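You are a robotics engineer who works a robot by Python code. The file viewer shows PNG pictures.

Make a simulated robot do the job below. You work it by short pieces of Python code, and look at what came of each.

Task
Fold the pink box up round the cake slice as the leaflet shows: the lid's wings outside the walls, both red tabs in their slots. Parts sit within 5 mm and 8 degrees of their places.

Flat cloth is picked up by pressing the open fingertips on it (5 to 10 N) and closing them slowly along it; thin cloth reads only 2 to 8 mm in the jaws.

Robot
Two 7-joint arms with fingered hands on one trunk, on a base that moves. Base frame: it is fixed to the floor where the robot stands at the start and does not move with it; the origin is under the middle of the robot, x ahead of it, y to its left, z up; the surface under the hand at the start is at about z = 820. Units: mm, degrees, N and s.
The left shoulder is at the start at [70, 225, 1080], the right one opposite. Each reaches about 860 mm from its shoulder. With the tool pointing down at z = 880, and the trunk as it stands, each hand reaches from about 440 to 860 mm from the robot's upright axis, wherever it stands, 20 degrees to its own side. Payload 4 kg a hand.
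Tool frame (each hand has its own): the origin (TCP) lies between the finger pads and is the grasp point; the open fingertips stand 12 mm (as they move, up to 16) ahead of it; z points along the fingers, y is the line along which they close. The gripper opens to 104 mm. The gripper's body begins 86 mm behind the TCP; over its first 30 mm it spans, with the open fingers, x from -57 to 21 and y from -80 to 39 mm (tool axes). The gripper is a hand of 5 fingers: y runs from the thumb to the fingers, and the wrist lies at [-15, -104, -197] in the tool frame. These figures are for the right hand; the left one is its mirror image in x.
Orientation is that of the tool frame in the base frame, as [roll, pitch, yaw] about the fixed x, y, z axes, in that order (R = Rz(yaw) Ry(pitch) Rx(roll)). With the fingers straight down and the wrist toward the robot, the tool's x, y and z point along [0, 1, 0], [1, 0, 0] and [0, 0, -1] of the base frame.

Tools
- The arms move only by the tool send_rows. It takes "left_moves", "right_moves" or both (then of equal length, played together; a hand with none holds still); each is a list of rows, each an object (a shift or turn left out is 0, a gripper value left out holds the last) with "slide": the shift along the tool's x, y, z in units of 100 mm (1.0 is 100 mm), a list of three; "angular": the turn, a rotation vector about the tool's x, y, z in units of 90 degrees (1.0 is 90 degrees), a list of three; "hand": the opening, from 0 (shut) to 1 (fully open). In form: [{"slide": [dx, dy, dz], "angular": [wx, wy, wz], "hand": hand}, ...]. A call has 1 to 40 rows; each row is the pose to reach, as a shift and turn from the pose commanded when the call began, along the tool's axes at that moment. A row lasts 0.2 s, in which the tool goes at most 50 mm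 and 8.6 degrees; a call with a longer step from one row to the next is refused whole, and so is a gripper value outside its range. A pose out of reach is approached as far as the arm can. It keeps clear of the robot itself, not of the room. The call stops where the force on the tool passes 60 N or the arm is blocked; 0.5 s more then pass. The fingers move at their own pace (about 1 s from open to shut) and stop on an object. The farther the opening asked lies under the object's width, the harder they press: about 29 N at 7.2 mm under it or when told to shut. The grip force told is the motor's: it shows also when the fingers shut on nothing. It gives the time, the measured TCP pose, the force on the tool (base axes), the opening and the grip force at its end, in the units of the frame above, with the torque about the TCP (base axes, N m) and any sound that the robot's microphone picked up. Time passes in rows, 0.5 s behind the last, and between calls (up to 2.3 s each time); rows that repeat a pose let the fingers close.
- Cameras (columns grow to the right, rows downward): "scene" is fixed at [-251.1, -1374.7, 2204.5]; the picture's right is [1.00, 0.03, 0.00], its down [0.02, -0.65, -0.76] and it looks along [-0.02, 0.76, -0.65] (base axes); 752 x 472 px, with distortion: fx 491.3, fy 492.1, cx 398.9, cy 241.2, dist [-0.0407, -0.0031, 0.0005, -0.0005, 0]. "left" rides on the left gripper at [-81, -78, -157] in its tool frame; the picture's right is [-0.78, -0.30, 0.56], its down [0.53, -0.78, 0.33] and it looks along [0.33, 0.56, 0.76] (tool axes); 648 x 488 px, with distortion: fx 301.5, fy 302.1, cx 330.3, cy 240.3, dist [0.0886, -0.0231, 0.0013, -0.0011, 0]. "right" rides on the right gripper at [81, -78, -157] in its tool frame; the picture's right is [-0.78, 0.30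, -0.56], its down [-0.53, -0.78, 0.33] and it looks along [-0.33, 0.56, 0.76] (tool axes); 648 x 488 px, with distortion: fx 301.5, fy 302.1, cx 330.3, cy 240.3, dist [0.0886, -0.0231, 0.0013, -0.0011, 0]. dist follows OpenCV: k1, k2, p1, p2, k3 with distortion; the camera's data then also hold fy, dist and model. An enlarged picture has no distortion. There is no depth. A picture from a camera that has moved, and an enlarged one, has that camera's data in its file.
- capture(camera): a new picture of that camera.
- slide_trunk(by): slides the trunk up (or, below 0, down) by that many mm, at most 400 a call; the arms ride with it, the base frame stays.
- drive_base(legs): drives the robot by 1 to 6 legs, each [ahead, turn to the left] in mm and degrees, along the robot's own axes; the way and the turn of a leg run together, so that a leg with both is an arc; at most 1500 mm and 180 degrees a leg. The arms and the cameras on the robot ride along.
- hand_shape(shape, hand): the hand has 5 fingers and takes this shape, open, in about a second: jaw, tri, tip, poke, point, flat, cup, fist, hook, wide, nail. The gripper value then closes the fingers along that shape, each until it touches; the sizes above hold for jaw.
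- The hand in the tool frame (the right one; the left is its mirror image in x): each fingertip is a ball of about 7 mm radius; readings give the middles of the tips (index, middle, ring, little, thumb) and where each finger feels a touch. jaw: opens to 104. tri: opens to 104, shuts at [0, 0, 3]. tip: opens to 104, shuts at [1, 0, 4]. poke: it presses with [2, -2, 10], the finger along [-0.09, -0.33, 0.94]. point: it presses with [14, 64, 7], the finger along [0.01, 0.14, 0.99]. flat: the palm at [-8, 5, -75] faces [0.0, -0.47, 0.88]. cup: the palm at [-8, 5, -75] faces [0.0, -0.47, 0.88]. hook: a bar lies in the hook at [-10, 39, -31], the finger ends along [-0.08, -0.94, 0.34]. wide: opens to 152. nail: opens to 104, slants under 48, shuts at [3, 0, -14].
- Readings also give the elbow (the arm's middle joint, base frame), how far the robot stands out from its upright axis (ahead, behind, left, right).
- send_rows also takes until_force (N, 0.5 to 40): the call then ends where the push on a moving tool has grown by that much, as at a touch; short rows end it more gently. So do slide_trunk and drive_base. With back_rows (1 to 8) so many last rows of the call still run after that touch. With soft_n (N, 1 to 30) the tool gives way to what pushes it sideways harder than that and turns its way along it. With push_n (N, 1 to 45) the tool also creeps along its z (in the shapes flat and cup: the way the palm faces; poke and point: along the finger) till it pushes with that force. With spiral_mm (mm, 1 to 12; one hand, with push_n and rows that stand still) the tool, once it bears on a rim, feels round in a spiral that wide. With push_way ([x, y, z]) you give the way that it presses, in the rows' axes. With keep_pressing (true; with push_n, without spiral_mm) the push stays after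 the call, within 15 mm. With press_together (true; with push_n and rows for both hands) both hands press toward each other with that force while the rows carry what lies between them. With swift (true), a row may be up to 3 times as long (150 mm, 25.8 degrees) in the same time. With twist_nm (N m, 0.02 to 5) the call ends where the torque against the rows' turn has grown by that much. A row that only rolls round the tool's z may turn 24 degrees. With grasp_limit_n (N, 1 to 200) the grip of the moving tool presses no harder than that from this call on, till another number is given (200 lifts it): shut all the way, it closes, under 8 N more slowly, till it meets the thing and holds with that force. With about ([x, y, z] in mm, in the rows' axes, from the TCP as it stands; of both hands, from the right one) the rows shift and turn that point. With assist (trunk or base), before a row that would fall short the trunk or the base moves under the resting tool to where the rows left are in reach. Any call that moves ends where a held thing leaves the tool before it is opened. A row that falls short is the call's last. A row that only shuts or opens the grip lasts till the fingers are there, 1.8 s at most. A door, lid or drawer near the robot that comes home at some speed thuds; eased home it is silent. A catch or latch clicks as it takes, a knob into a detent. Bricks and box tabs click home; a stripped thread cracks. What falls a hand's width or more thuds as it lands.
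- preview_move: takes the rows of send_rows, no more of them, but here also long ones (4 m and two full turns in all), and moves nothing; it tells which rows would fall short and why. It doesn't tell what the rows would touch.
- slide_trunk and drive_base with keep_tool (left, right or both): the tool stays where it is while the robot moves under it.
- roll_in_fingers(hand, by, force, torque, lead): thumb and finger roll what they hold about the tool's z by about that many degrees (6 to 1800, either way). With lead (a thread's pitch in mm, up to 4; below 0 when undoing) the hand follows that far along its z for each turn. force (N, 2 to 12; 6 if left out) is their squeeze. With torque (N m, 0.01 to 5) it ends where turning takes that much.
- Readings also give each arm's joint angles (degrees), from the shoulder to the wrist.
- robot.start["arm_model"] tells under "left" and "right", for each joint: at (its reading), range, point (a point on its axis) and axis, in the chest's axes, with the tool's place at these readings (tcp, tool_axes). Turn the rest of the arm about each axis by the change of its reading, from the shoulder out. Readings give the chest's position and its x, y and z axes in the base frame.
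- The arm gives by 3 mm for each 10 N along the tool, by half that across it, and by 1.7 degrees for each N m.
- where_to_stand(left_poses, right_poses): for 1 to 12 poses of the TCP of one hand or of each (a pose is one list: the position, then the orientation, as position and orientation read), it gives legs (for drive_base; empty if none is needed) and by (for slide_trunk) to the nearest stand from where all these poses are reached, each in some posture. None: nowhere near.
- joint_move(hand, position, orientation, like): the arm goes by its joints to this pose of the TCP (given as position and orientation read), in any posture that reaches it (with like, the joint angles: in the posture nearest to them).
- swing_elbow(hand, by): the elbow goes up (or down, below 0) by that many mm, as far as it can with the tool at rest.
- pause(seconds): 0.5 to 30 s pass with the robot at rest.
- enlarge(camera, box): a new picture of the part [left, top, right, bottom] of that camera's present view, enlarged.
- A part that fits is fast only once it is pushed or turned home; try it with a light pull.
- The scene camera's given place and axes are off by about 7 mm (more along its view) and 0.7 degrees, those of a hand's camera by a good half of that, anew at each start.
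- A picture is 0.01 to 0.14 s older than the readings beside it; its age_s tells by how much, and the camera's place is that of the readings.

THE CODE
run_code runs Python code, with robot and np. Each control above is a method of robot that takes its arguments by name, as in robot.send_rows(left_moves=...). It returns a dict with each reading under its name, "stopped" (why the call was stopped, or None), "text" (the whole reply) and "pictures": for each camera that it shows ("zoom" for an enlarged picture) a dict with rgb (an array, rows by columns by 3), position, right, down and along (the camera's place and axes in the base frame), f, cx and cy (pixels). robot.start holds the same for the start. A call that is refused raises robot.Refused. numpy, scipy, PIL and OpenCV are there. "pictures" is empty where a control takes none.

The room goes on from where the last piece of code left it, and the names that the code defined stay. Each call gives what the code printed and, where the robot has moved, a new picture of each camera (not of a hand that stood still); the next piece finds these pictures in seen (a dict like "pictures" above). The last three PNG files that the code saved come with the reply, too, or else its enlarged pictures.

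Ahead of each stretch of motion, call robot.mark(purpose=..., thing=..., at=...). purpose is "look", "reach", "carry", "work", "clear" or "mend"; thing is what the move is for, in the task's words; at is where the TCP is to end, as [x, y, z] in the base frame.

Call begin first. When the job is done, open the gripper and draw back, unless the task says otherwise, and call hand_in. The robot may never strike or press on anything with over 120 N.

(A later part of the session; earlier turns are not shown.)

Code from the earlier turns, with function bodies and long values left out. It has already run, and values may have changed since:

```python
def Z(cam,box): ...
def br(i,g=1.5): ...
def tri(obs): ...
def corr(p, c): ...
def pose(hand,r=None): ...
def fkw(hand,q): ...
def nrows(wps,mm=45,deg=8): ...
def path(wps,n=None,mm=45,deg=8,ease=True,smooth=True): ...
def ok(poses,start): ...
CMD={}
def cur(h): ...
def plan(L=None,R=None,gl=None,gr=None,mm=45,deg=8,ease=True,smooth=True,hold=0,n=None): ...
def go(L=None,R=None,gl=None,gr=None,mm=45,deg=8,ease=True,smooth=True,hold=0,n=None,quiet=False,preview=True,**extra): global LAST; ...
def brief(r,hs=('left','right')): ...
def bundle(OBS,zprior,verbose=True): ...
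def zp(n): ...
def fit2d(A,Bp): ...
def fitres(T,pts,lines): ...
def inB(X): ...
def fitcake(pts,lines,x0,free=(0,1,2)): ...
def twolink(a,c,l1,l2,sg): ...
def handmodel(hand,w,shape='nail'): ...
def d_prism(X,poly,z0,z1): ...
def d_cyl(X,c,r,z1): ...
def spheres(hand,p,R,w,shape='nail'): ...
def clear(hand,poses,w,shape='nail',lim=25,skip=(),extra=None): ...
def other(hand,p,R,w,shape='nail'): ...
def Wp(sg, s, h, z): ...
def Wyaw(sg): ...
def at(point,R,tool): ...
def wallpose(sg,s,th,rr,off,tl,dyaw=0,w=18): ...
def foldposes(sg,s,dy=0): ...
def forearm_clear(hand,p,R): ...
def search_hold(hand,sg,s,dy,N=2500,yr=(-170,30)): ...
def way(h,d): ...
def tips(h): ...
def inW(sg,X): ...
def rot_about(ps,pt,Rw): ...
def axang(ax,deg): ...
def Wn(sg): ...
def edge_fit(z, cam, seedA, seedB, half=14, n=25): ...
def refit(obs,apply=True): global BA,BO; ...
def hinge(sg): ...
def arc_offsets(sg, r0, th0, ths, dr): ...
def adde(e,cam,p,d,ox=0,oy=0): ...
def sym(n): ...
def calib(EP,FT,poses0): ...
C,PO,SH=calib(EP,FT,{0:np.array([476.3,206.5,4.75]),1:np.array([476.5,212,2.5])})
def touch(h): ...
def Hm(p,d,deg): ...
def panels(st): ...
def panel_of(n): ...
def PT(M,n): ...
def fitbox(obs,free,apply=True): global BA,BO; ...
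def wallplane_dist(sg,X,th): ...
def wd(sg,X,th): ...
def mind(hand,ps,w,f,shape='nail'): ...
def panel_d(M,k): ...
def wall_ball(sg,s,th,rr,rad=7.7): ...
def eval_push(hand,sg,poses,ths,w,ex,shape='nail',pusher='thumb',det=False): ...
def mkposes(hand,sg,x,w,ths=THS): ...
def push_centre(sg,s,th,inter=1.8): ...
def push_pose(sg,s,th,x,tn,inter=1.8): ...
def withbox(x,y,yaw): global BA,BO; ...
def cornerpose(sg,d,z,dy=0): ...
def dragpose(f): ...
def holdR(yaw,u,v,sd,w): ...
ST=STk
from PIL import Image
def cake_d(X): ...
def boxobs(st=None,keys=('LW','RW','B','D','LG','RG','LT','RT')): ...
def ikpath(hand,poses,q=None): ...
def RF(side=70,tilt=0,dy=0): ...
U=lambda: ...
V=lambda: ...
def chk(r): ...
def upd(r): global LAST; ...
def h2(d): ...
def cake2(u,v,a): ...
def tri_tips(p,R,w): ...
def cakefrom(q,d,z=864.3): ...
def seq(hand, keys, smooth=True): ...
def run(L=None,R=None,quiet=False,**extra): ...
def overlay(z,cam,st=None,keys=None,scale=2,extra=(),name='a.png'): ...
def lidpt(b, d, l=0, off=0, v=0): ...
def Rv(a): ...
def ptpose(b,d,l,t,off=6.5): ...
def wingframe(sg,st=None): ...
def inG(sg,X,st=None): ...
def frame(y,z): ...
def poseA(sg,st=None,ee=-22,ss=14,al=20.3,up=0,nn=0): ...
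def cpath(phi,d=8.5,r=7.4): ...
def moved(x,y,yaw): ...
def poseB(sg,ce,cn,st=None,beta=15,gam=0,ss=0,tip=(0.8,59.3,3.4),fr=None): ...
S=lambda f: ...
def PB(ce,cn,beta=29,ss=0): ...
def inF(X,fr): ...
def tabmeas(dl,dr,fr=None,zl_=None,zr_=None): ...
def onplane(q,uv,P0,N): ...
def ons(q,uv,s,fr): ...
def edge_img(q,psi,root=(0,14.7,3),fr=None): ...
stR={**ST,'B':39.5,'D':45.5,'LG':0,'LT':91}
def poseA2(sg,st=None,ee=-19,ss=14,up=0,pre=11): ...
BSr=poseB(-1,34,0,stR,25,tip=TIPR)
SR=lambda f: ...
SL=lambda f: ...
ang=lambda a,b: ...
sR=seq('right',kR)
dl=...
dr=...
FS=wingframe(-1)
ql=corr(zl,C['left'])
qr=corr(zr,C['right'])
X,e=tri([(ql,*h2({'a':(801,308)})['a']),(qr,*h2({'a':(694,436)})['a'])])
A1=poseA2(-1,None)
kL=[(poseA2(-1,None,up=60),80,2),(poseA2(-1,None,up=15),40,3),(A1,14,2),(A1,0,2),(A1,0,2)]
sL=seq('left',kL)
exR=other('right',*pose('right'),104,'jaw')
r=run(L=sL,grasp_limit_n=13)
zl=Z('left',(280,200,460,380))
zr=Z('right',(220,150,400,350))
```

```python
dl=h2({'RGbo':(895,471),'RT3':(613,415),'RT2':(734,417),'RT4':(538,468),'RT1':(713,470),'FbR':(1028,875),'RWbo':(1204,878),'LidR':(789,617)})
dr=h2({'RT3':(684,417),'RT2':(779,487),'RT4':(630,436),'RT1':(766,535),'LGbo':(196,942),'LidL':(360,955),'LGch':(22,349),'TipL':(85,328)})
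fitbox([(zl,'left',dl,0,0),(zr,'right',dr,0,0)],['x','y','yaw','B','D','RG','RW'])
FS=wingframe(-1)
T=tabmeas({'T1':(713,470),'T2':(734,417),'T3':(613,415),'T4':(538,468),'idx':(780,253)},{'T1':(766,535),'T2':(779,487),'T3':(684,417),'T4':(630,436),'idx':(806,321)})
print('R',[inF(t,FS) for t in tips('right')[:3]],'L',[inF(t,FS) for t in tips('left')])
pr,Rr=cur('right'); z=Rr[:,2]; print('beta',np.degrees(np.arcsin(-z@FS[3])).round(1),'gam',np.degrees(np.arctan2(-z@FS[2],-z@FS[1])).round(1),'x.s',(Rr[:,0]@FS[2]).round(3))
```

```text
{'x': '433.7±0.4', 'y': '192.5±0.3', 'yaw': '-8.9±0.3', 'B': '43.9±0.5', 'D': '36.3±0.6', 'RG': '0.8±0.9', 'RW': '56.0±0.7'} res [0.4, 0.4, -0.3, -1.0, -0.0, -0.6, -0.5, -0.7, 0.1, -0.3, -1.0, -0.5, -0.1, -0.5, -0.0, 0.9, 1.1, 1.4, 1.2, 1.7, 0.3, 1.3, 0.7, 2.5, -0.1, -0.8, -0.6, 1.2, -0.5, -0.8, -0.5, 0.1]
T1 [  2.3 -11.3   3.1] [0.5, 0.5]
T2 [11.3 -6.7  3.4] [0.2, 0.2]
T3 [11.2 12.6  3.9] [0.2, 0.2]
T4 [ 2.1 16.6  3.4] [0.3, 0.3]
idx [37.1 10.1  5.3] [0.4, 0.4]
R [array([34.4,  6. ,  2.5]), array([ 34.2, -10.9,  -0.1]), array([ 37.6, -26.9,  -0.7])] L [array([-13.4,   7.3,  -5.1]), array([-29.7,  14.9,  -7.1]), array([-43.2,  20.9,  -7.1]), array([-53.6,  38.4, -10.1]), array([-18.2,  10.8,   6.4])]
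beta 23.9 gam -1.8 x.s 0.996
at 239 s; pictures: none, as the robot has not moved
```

```python
o,e_,s_,n_=FS
FS=(o+2.2*e_+2.6*s_+2.15*n_,e_,s_,n_); FR=(o-0.5*e_-1.5*s_-0.65*n_,e_,s_,n_)
CMD['right']=pose('right')
def PB(ce,cn,beta=25,ss=0): return poseB(-1,ce,cn,None,beta,-1,ss,tip=(2.5,58.5,3),fr=FR)
P=[PB(24,-6,24),PB(15,-10.5,24),PB(9.3,-9.5,24),PB(9.5,-3.5,25),PB(10,2.5,26),PB(9,7.8,27),PB(6.3,12,29),PB(3,14,31),PB(-0.5,13.6,33),PB(-2.8,12,35)]
print(clear('right',P,104,'jaw',lim=30,extra={**boxobs(keys=('RW','LW','D')),**other('left',*pose('left'),2,'jaw')}))
robot.mark(purpose='work',thing='right red tab: fold it over to set its crease',at=P[-1][0].round().tolist())
r=run(R=(P,None)); chk(r)
print('R',[inF(t,FR) for t in tips('right')[:2]])
zl=Z('left',(310,230,430,340)); Image.fromarray(br(zl['rgb'],1.7)).resize((1296,976),Image.BICUBIC).save('a.png')
zr=Z('right',(275,170,395,290)); Image.fromarray(br(zr['rgb'],1.8)).resize((1296,976),Image.BICUBIC).save('b.png')
```

```text
{'otherhand': (4.3, 'indextip', 9), 'D': (25.5, 'indextip', 9), 'RW': (29.9, 'curl', 9)}
time: 241.0 | right_position: [422.6, 157.6, 929.6] | right_orientation: [171.2, -68.8, 55.2] | right_wrist_force: [-0.5, -1.2, 0.7] | right_torque: [-0.04, -0.01, -0.12] | right_grip_width: 103.0 | right_grip_force: 0.0 | right_fingertips: [[6.0, 56.7, 3.3], [-11.5, 58.6, 4.2], [-27.0, 59.6, 0.0], [-42.7, 57.1, -18.5], [-0.3, -60.5, 2.0]] | right_touch: [-, [-8.3, 60.9, 11.8], -, -, -] | right_joint angles: [15.5, 30.5, -64.0, 115.5, -45.2, -66.9, 153.7] | right joints allow a turn about the tool's z of: [120.0, -320.0]
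R [array([-2.1,  7.8, 12.5]), array([-2.2, -9.8, 10.4])]
at 241 s; pictures: scene, right, a.png, b.png
```

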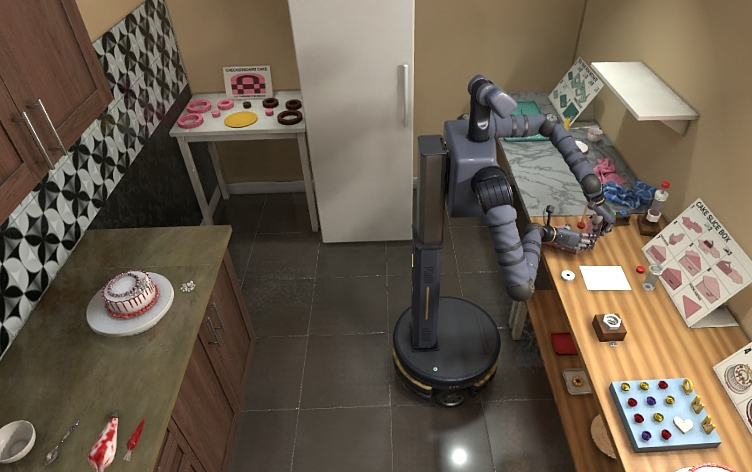

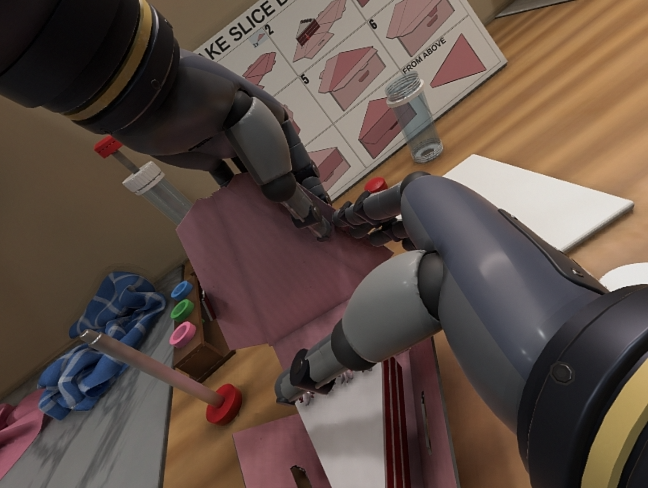

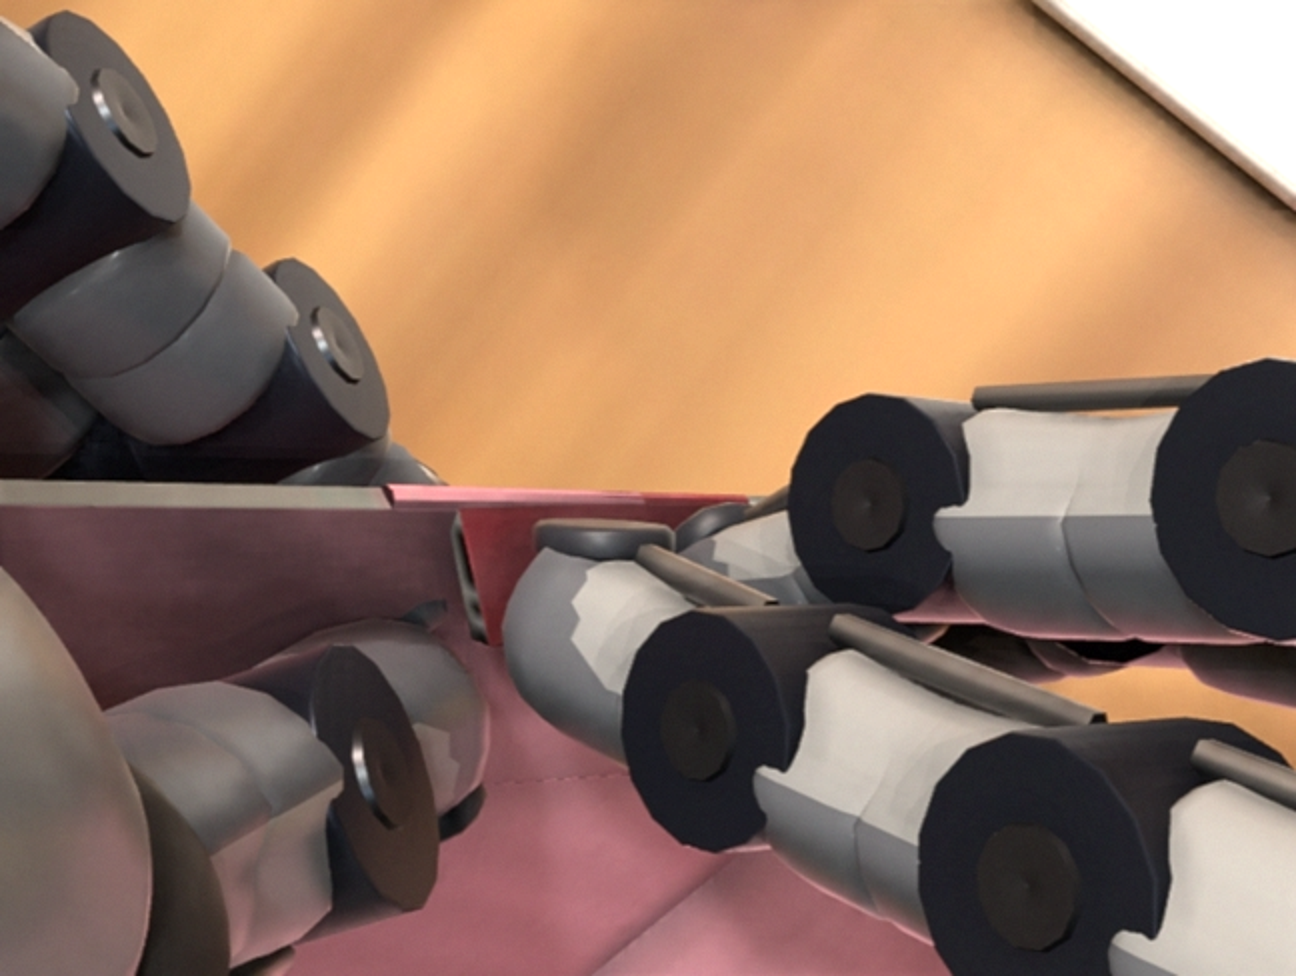

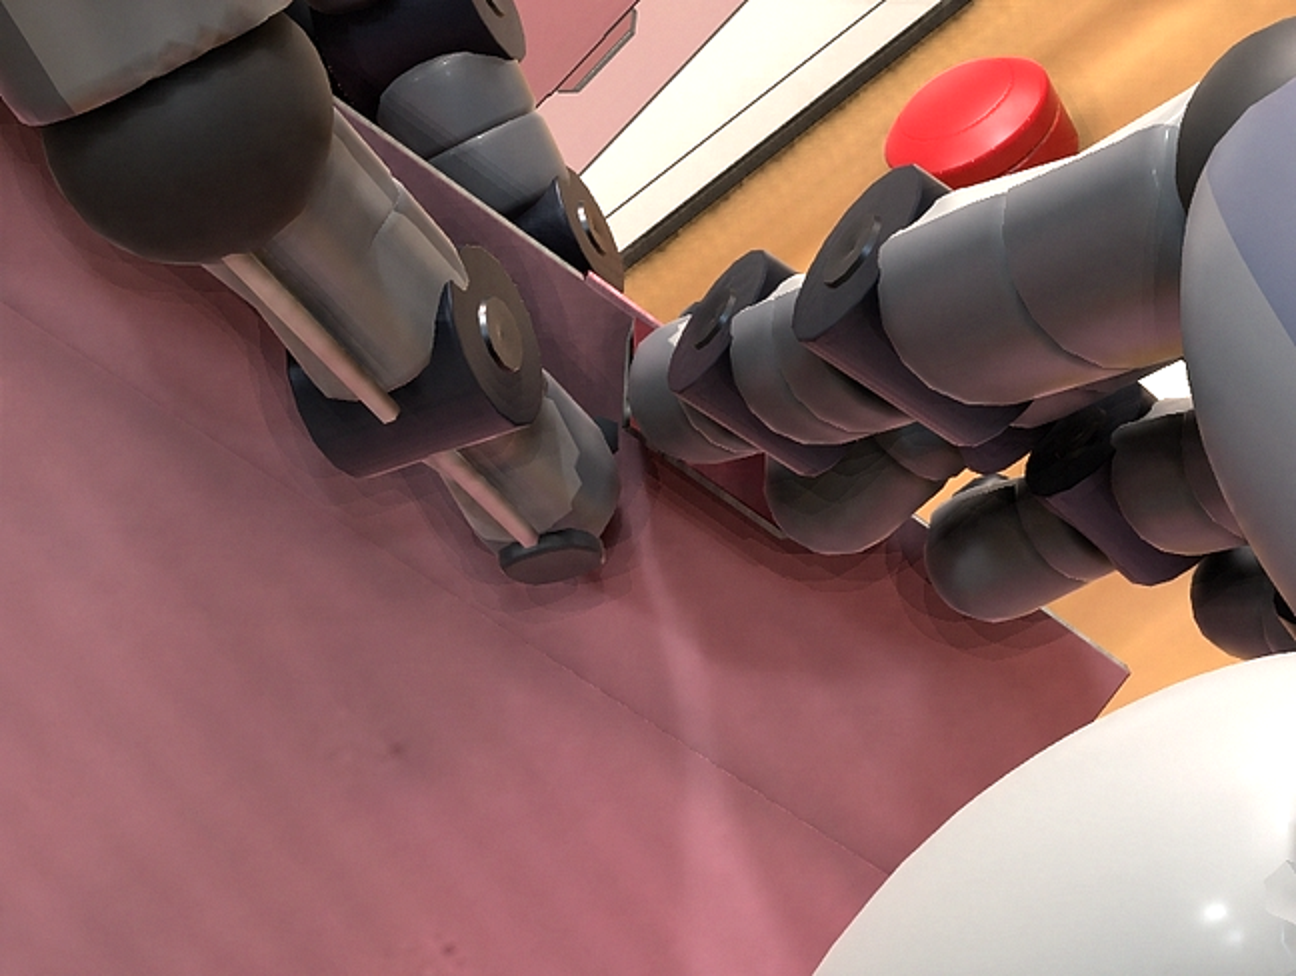

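```python
ql=corr(zl,C['left']); qr=corr(zr,C['right'])
for psi in range(120,181,10): print(psi,edge_img(ql,psi,root=(0,14,1)),edge_img(qr,psi,root=(0,14,1)))
print('seen left',(492-461,646-508),np.degrees(np.arctan2(492-461,646-508)),'right',np.degrees(np.arctan2(628-635,420-318)))
T=tabmeas({'T4o':(461,508),'stepi':(391,507),'T3i':(472,638)},{'T4o':(635,318),'stepi':(586,281),'T3i':(625,426)})
print('Gbo',ons(qr,(1127,677),-51.5,FS))
```

```text
120 (array([ 70., 149.]), np.float64(25.0)) (array([ 17., 101.]), np.float64(9.0))
130 (array([ 52., 151.]), np.float64(19.0)) (array([  6., 109.]), np.float64(3.0))
140 (array([ 35., 147.]), np.float64(13.0)) (array([ -4., 114.]), np.float64(-2.0))
150 (array([ 18., 140.]), np.float64(7.0)) (array([-12., 116.]), np.float64(-6.0))
160 (array([  2., 128.]), np.float64(1.0)) (array([-18., 116.]), np.float64(-9.0))
170 (array([-12., 113.]), np.float64(-6.0)) (array([-22., 112.]), np.float64(-11.0))
180 (array([-24.,  95.]), np.float64(-14.0)) (array([-25., 107.]), np.float64(-13.0))
seen left (31, 138) 12.660622920258735 right -3.925907703683982
T4o [-3.6 13.8  1.2] [0.7, 0.7]
stepi [-3.6 19.8  1.2] [0.6, 0.6]
T3i [-11.6   9.5   5.5] [0.5, 0.5]
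Gbo [ -5.4 -51.5  -1.3]
at 241 s; pictures: none, as the robot has not moved
```

```python
P=[PB(-3.8,10.7,35)]*8+[PB(0.5,14,35),PB(10,18,34),PB(23,23,33)]
robot.mark(purpose='work',thing='right red tab: set its crease and let it go',at=P[-1][0].round().tolist())
r=run(R=(P,None)); chk(r)
zl=Z('left',(310,230,430,340)); Image.fromarray(br(zl['rgb'],1.7)).resize((1296,976),Image.BICUBIC).save('a.png')
zr=Z('right',(270,185,390,305)); Image.fromarray(br(zr['rgb'],1.8)).resize((1296,976),Image.BICUBIC).save('b.png')
```

```text
time: 243.7 | right_position: [407.6, 134.7, 941.6] | right_orientation: [173.1, -68.9, 55.4] | right_wrist_force: [0.1, -1.7, 0.4] | right_torque: [0.0, 0.0, -0.02] | right_grip_width: 102.6 | right_grip_force: 0.0 | right_fingertips: [[6.0, 56.7, 3.3], [-11.5, 60.3, 3.2], [-27.0, 59.6, 0.0], [-42.7, 57.1, -18.5], [-0.3, -60.5, 2.0]] | right_joint angles: [14.3, 36.8, -63.7, 121.2, -43.4, -65.5, 154.5] | right joints allow a turn about the tool's z of: [120.0, -310.0]
at 244 s; pictures: scene, right, a.png, b.png
```

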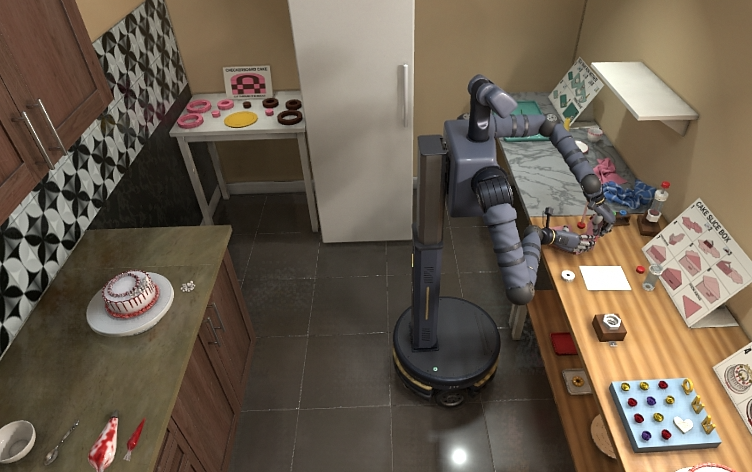

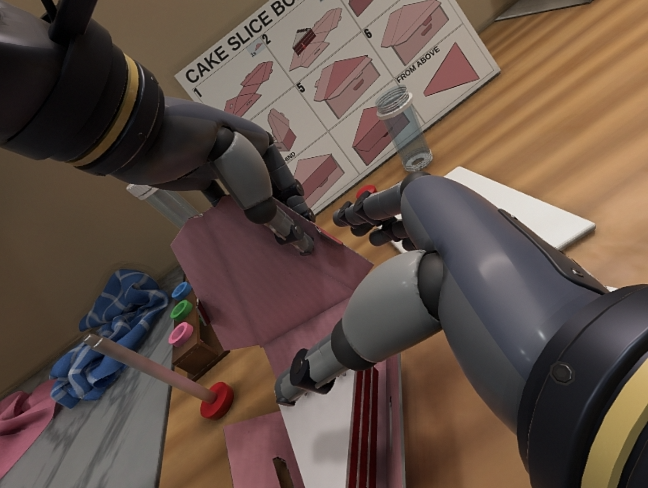

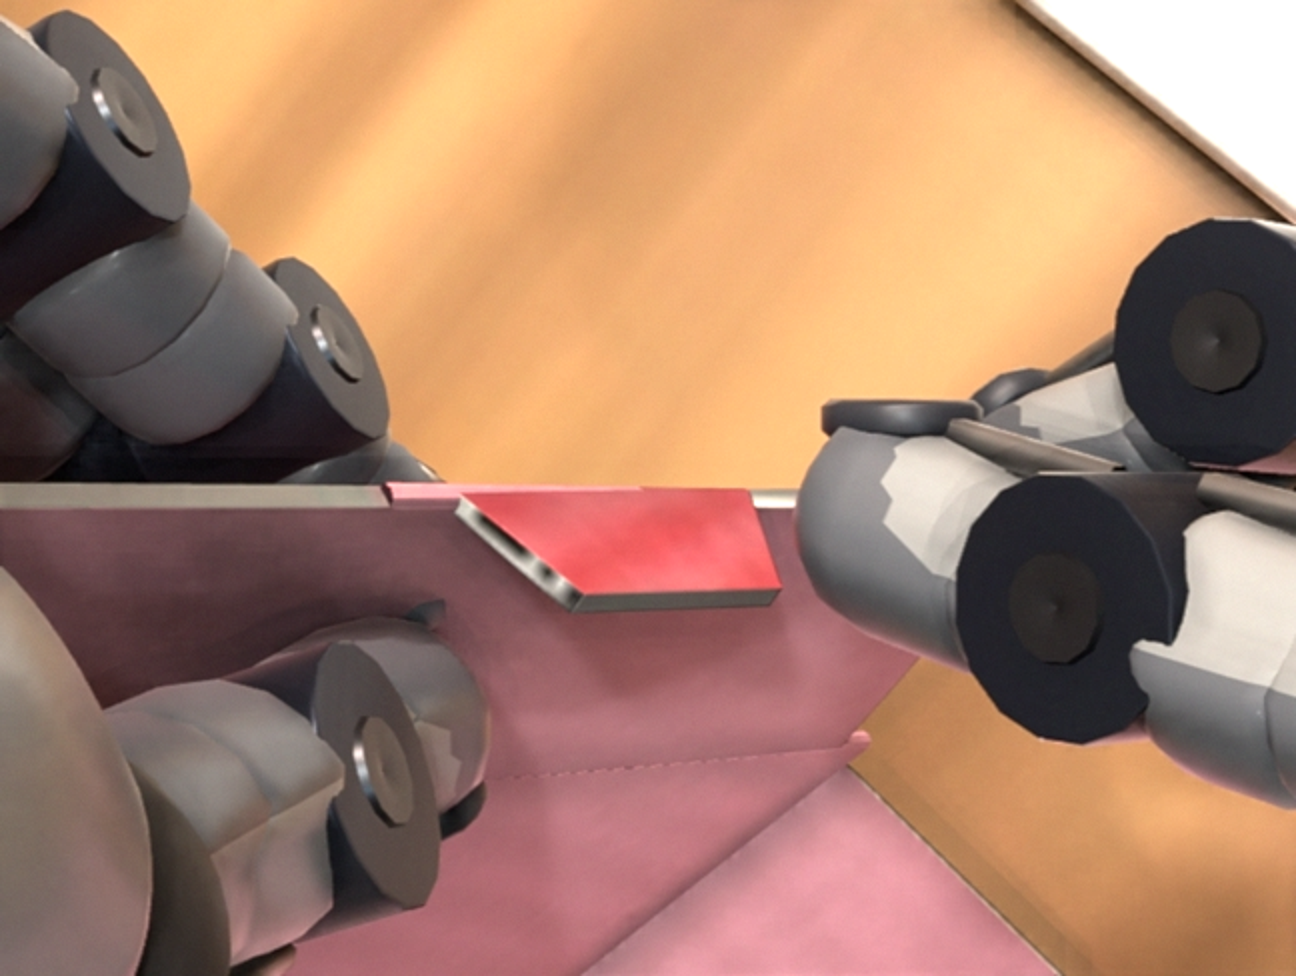

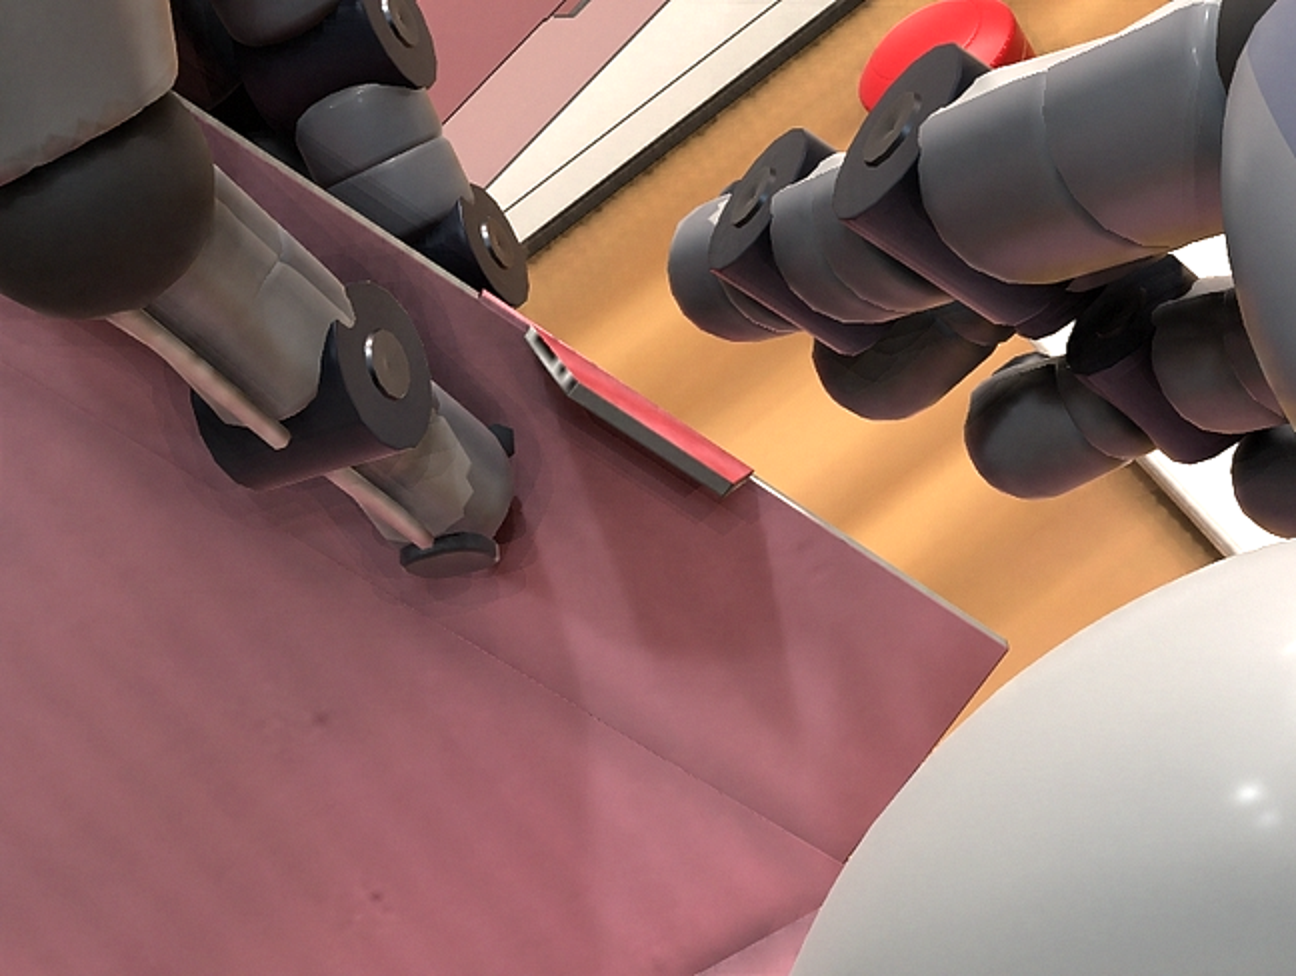

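```python
T=tabmeas({'T4o':(465,495),'T3o':(583,594),'T3i':(572,611),'T2o':(780,589),'T2i':(771,604),'T1o':(749,490),'stepi':(390,505),'Gbh':(848,746)},{'T4o':(533,327),'T3o':(578,381),'T3i':(566,394),'T2o':(733,483),'T2i':(722,496),'T1o':(753,471),'stepi':(480,297),'Gbh':(846,862)})
d=(T['T3o']+T['T2o']-T['T4o']-T['T1o'])/2; psi=np.degrees(np.arctan2(d[2],d[0])); print('tab dir',psi,d)
print('Gbo',ons(corr(zr,C['right']),(1006,651),-51.5,FS))
ST.update(RT=88)
dl=h2({'RT4_':(465,495),'RT3_':(583,594),'RT3':(572,611),'RT2_':(780,589),'RT2':(771,604),'RT1_':(749,490),'RGbh':(848,746),'LidR':(871,743),'RGbo-RGfo':(5,508),'RGbo-RGbh':(918,660),'RGbh-RGfh':(500,777),'LidL-LidR':(585,972),'FbR-BkR':(1058,972)})
dr=h2({'RT4_':(533,327),'RT3_':(578,381),'RT3':(566,394),'RT2_':(733,483),'RT2':(722,496),'RT1_':(753,471),'RGbh':(846,862),'RGbo':(1006,651),'RGbo-RGfo':(180,102),'RGbh-RGfh':(450,628),'LidL-LidR':(700,973)})
fitbox([(zl,'left',dl,0,0),(zr,'right',dr,0,0)],['x','y','yaw','B','D','RG','RT'])
```

```text
T4o [-2.8 12.3 -1.1] [1.7, 1.7]
T3o [-1.6  8.   8.1] [1.6, 1.6]
T3i [-3.2  8.1  8.3] [1.7, 1.7]
T2o [ -1.4 -11.5   7.9] [1.5, 1.5]
T2i [ -3.  -11.5   8.1] [1.7, 1.7]
T1o [ -2.6 -16.4  -2. ] [1.7, 1.7]
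stepi [-3.3 18.7 -0.7] [1.5, 1.5]
Gbh [-35.5 -56.8  -1.3] [1.6, 1.6]
tab dir 82.8380662725002 [1.2  0.3  9.55]
Gbo [ -4.5 -51.5  -0.7]
{'x': '432.9±0.8', 'y': '191.7±0.6', 'yaw': '-6.8±0.7', 'B': '43.3±0.6', 'D': '36.7±1.0', 'RG': '5.7±1.7', 'RT': '81.7±3.5'} res [-1.5, 0.3, -1.2, 0.4, -1.6, 0.8, -0.9, 0.5, -1.4, 1.0, -0.9, 0.6, -2.2, 0.4, -1.7, 0.7, 1.7, -1.2, 1.8, -0.6, 1.7, -0.2, 2.0, -0.5, 1.8, -0.1, 2.2, -0.7, 1.3, -0.1, 2.0, 0.3, 1.7, -0.5, 0.0, -0.1, 0.2, -0.5, -1.3, -1.2]
at 244 s; pictures: none, as the robot has not moved
```

```python
P=[PB(14,13,33),PB(8,12,33),PB(3,13.5,34),PB(-1,13,35),PB(-3.8,10.7,35),PB(-4.7,9.2,35)]+[PB(-4.7,9.2,35)]*3
robot.mark(purpose='work',thing='right red tab: fold it over to set its crease',at=P[-1][0].round().tolist())
r=run(R=(P,None)); chk(r)
zl=Z('left',(310,230,430,340)); Image.fromarray(br(zl['rgb'],1.7)).resize((1296,976),Image.BICUBIC).save('a.png')
zr=Z('right',(275,170,395,290)); Image.fromarray(br(zr['rgb'],1.8)).resize((1296,976),Image.BICUBIC).save('b.png')
```

```text
time: 245.7 | right_position: [425.3, 160.6, 929.6] | right_orientation: [171.0, -68.7, 55.5] | right_wrist_force: [-1.4, 0.4, 0.9] | right_mean force: [-0.93, -0.43, 0.43] | right_torque: [0.01, -0.03, -0.05] | right_grip_width: 102.7 | right_grip_force: 0.0 | right_fingertips: [[6.0, 56.7, 3.3], [-11.2, 57.6, 3.7], [-27.0, 59.6, 0.0], [-42.7, 57.1, -18.5], [-0.3, -60.5, 2.0]] | right_touch: [-, [-7.3, 60.2, 12.1], -, -, -] | right_joint angles: [16.4, 30.3, -64.6, 114.7, -45.1, -66.9, 154.3] | right joints allow a turn about the tool's z of: [120.0, -320.0]
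at 246 s; pictures: scene, right, a.png, b.png
```

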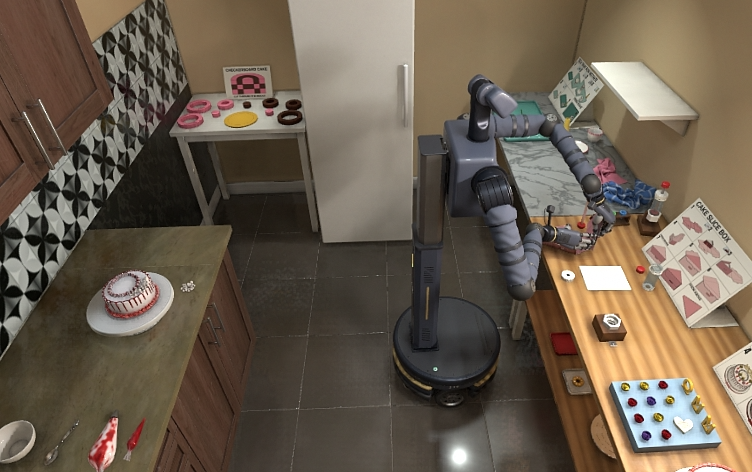

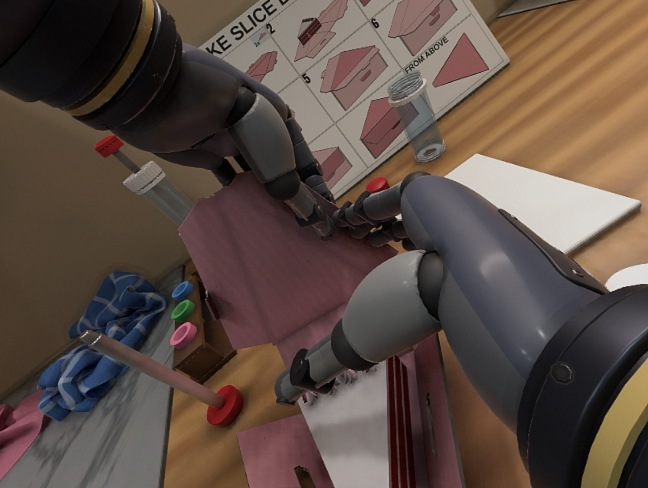

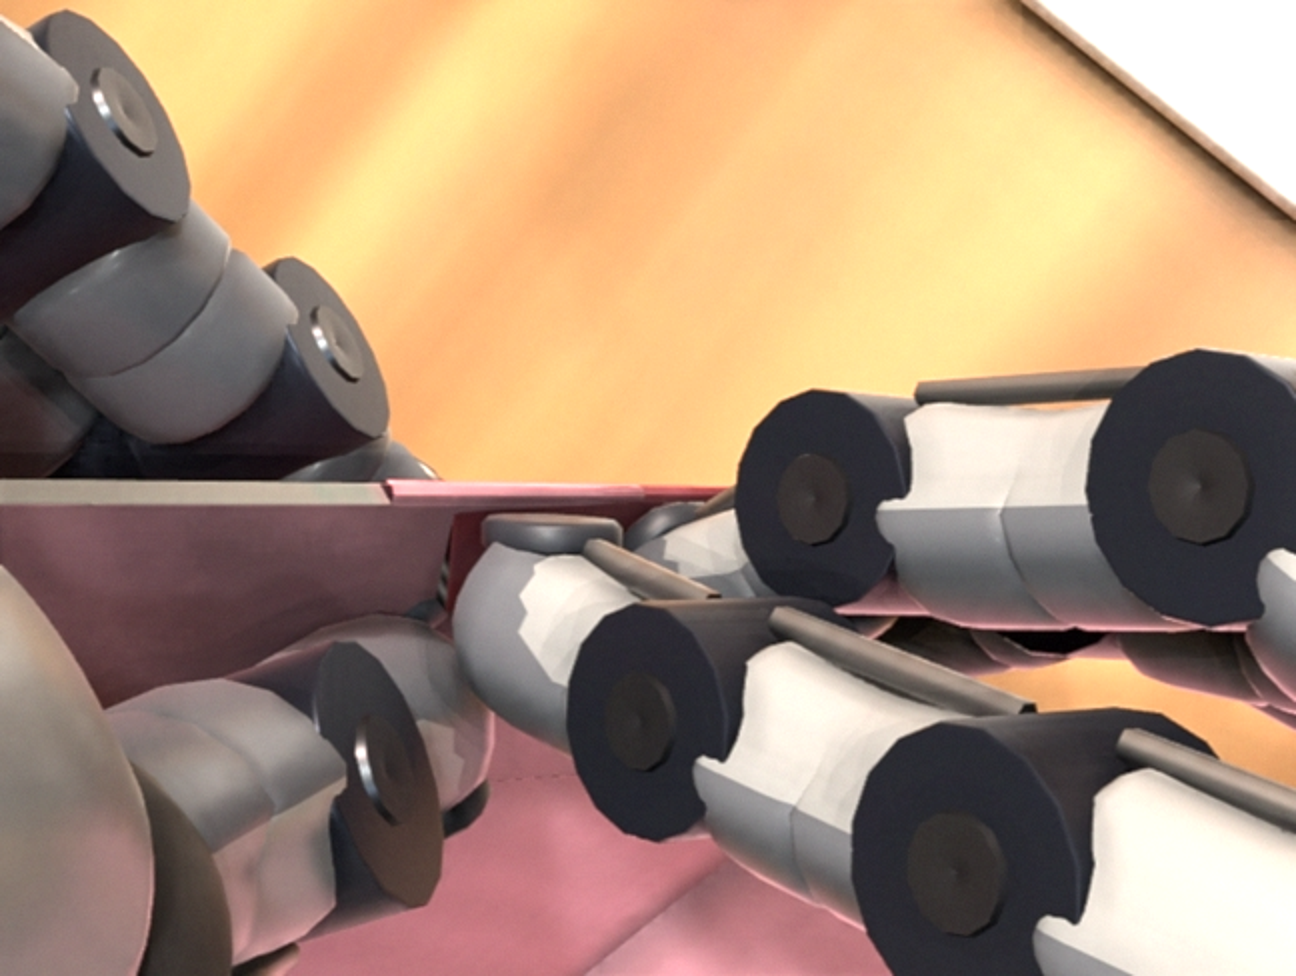

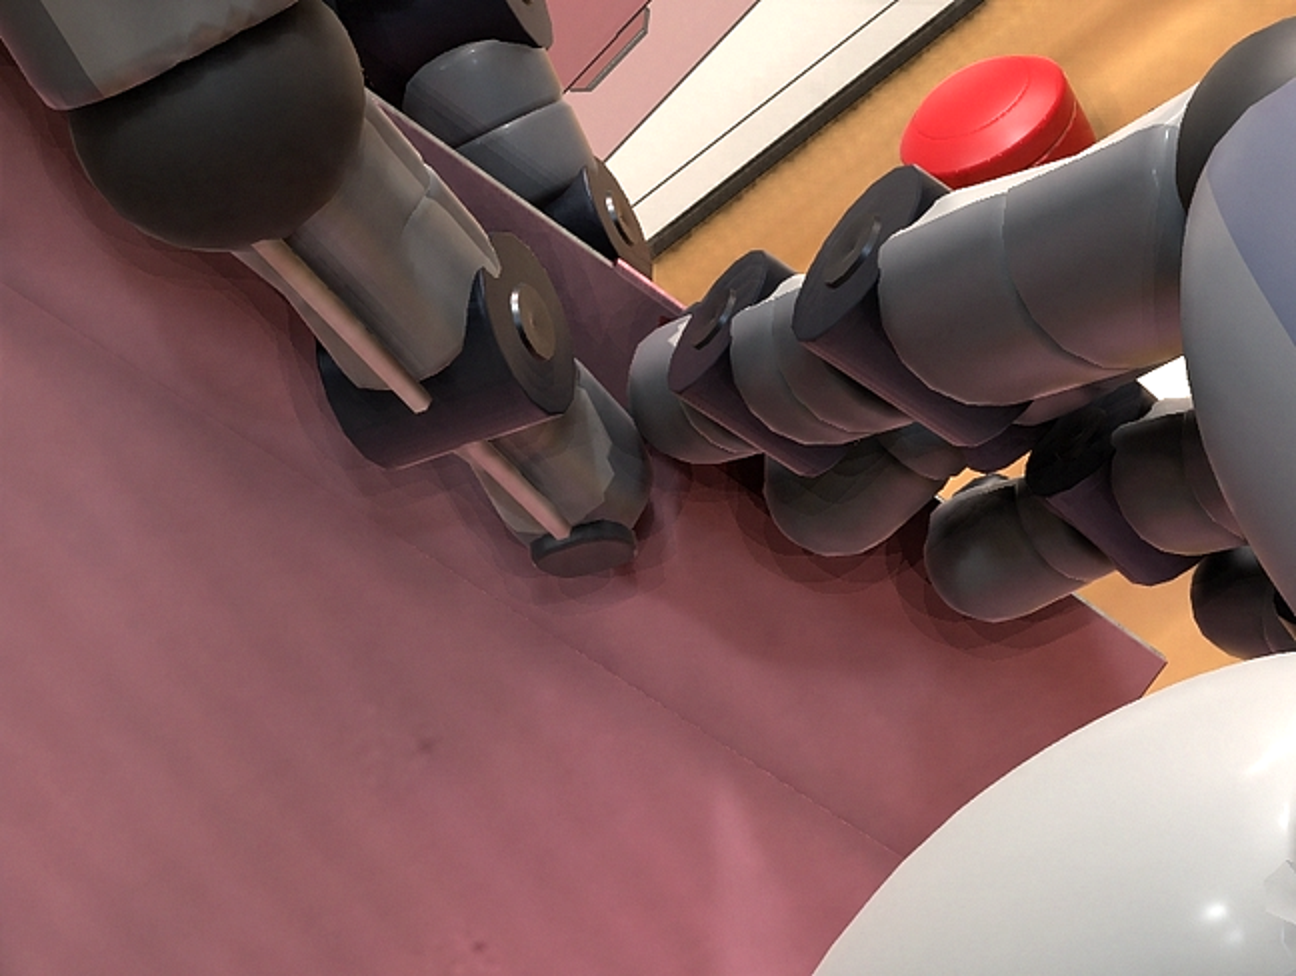

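```python
P=[PB(0.5,14,35),PB(10,18,34),PB(23,23,33)]
robot.mark(purpose='clear',thing='right red tab',at=P[-1][0].round().tolist())
r=run(R=(P,None)); chk(r)
zl=Z('left',(310,230,430,340)); Image.fromarray(br(zl['rgb'],1.7)).resize((1296,976),Image.BICUBIC).save('a.png')
zr=Z('right',(270,185,390,305)); Image.fromarray(br(zr['rgb'],1.8)).resize((1296,976),Image.BICUBIC).save('b.png')
```

```text
time: 246.8 | right_position: [408.5, 136.5, 941.8] | right_orientation: [172.9, -68.6, 55.6] | right_wrist_force: [0.3, 0.2, -0.4] | right_torque: [-0.01, 0.01, -0.02] | right_grip_width: 103.2 | right_grip_force: 0.1 | right_fingertips: [[6.0, 56.7, 3.3], [-10.3, 59.4, 3.7], [-27.0, 59.6, 0.0], [-42.7, 57.1, -18.5], [-0.3, -60.5, 2.0]] | right_joint angles: [14.1, 36.5, -63.4, 121.3, -43.2, -65.7, 153.9] | right joints allow a turn about the tool's z of: [120.0, -310.0]
at 247 s; pictures: scene, right, a.png, b.png
```

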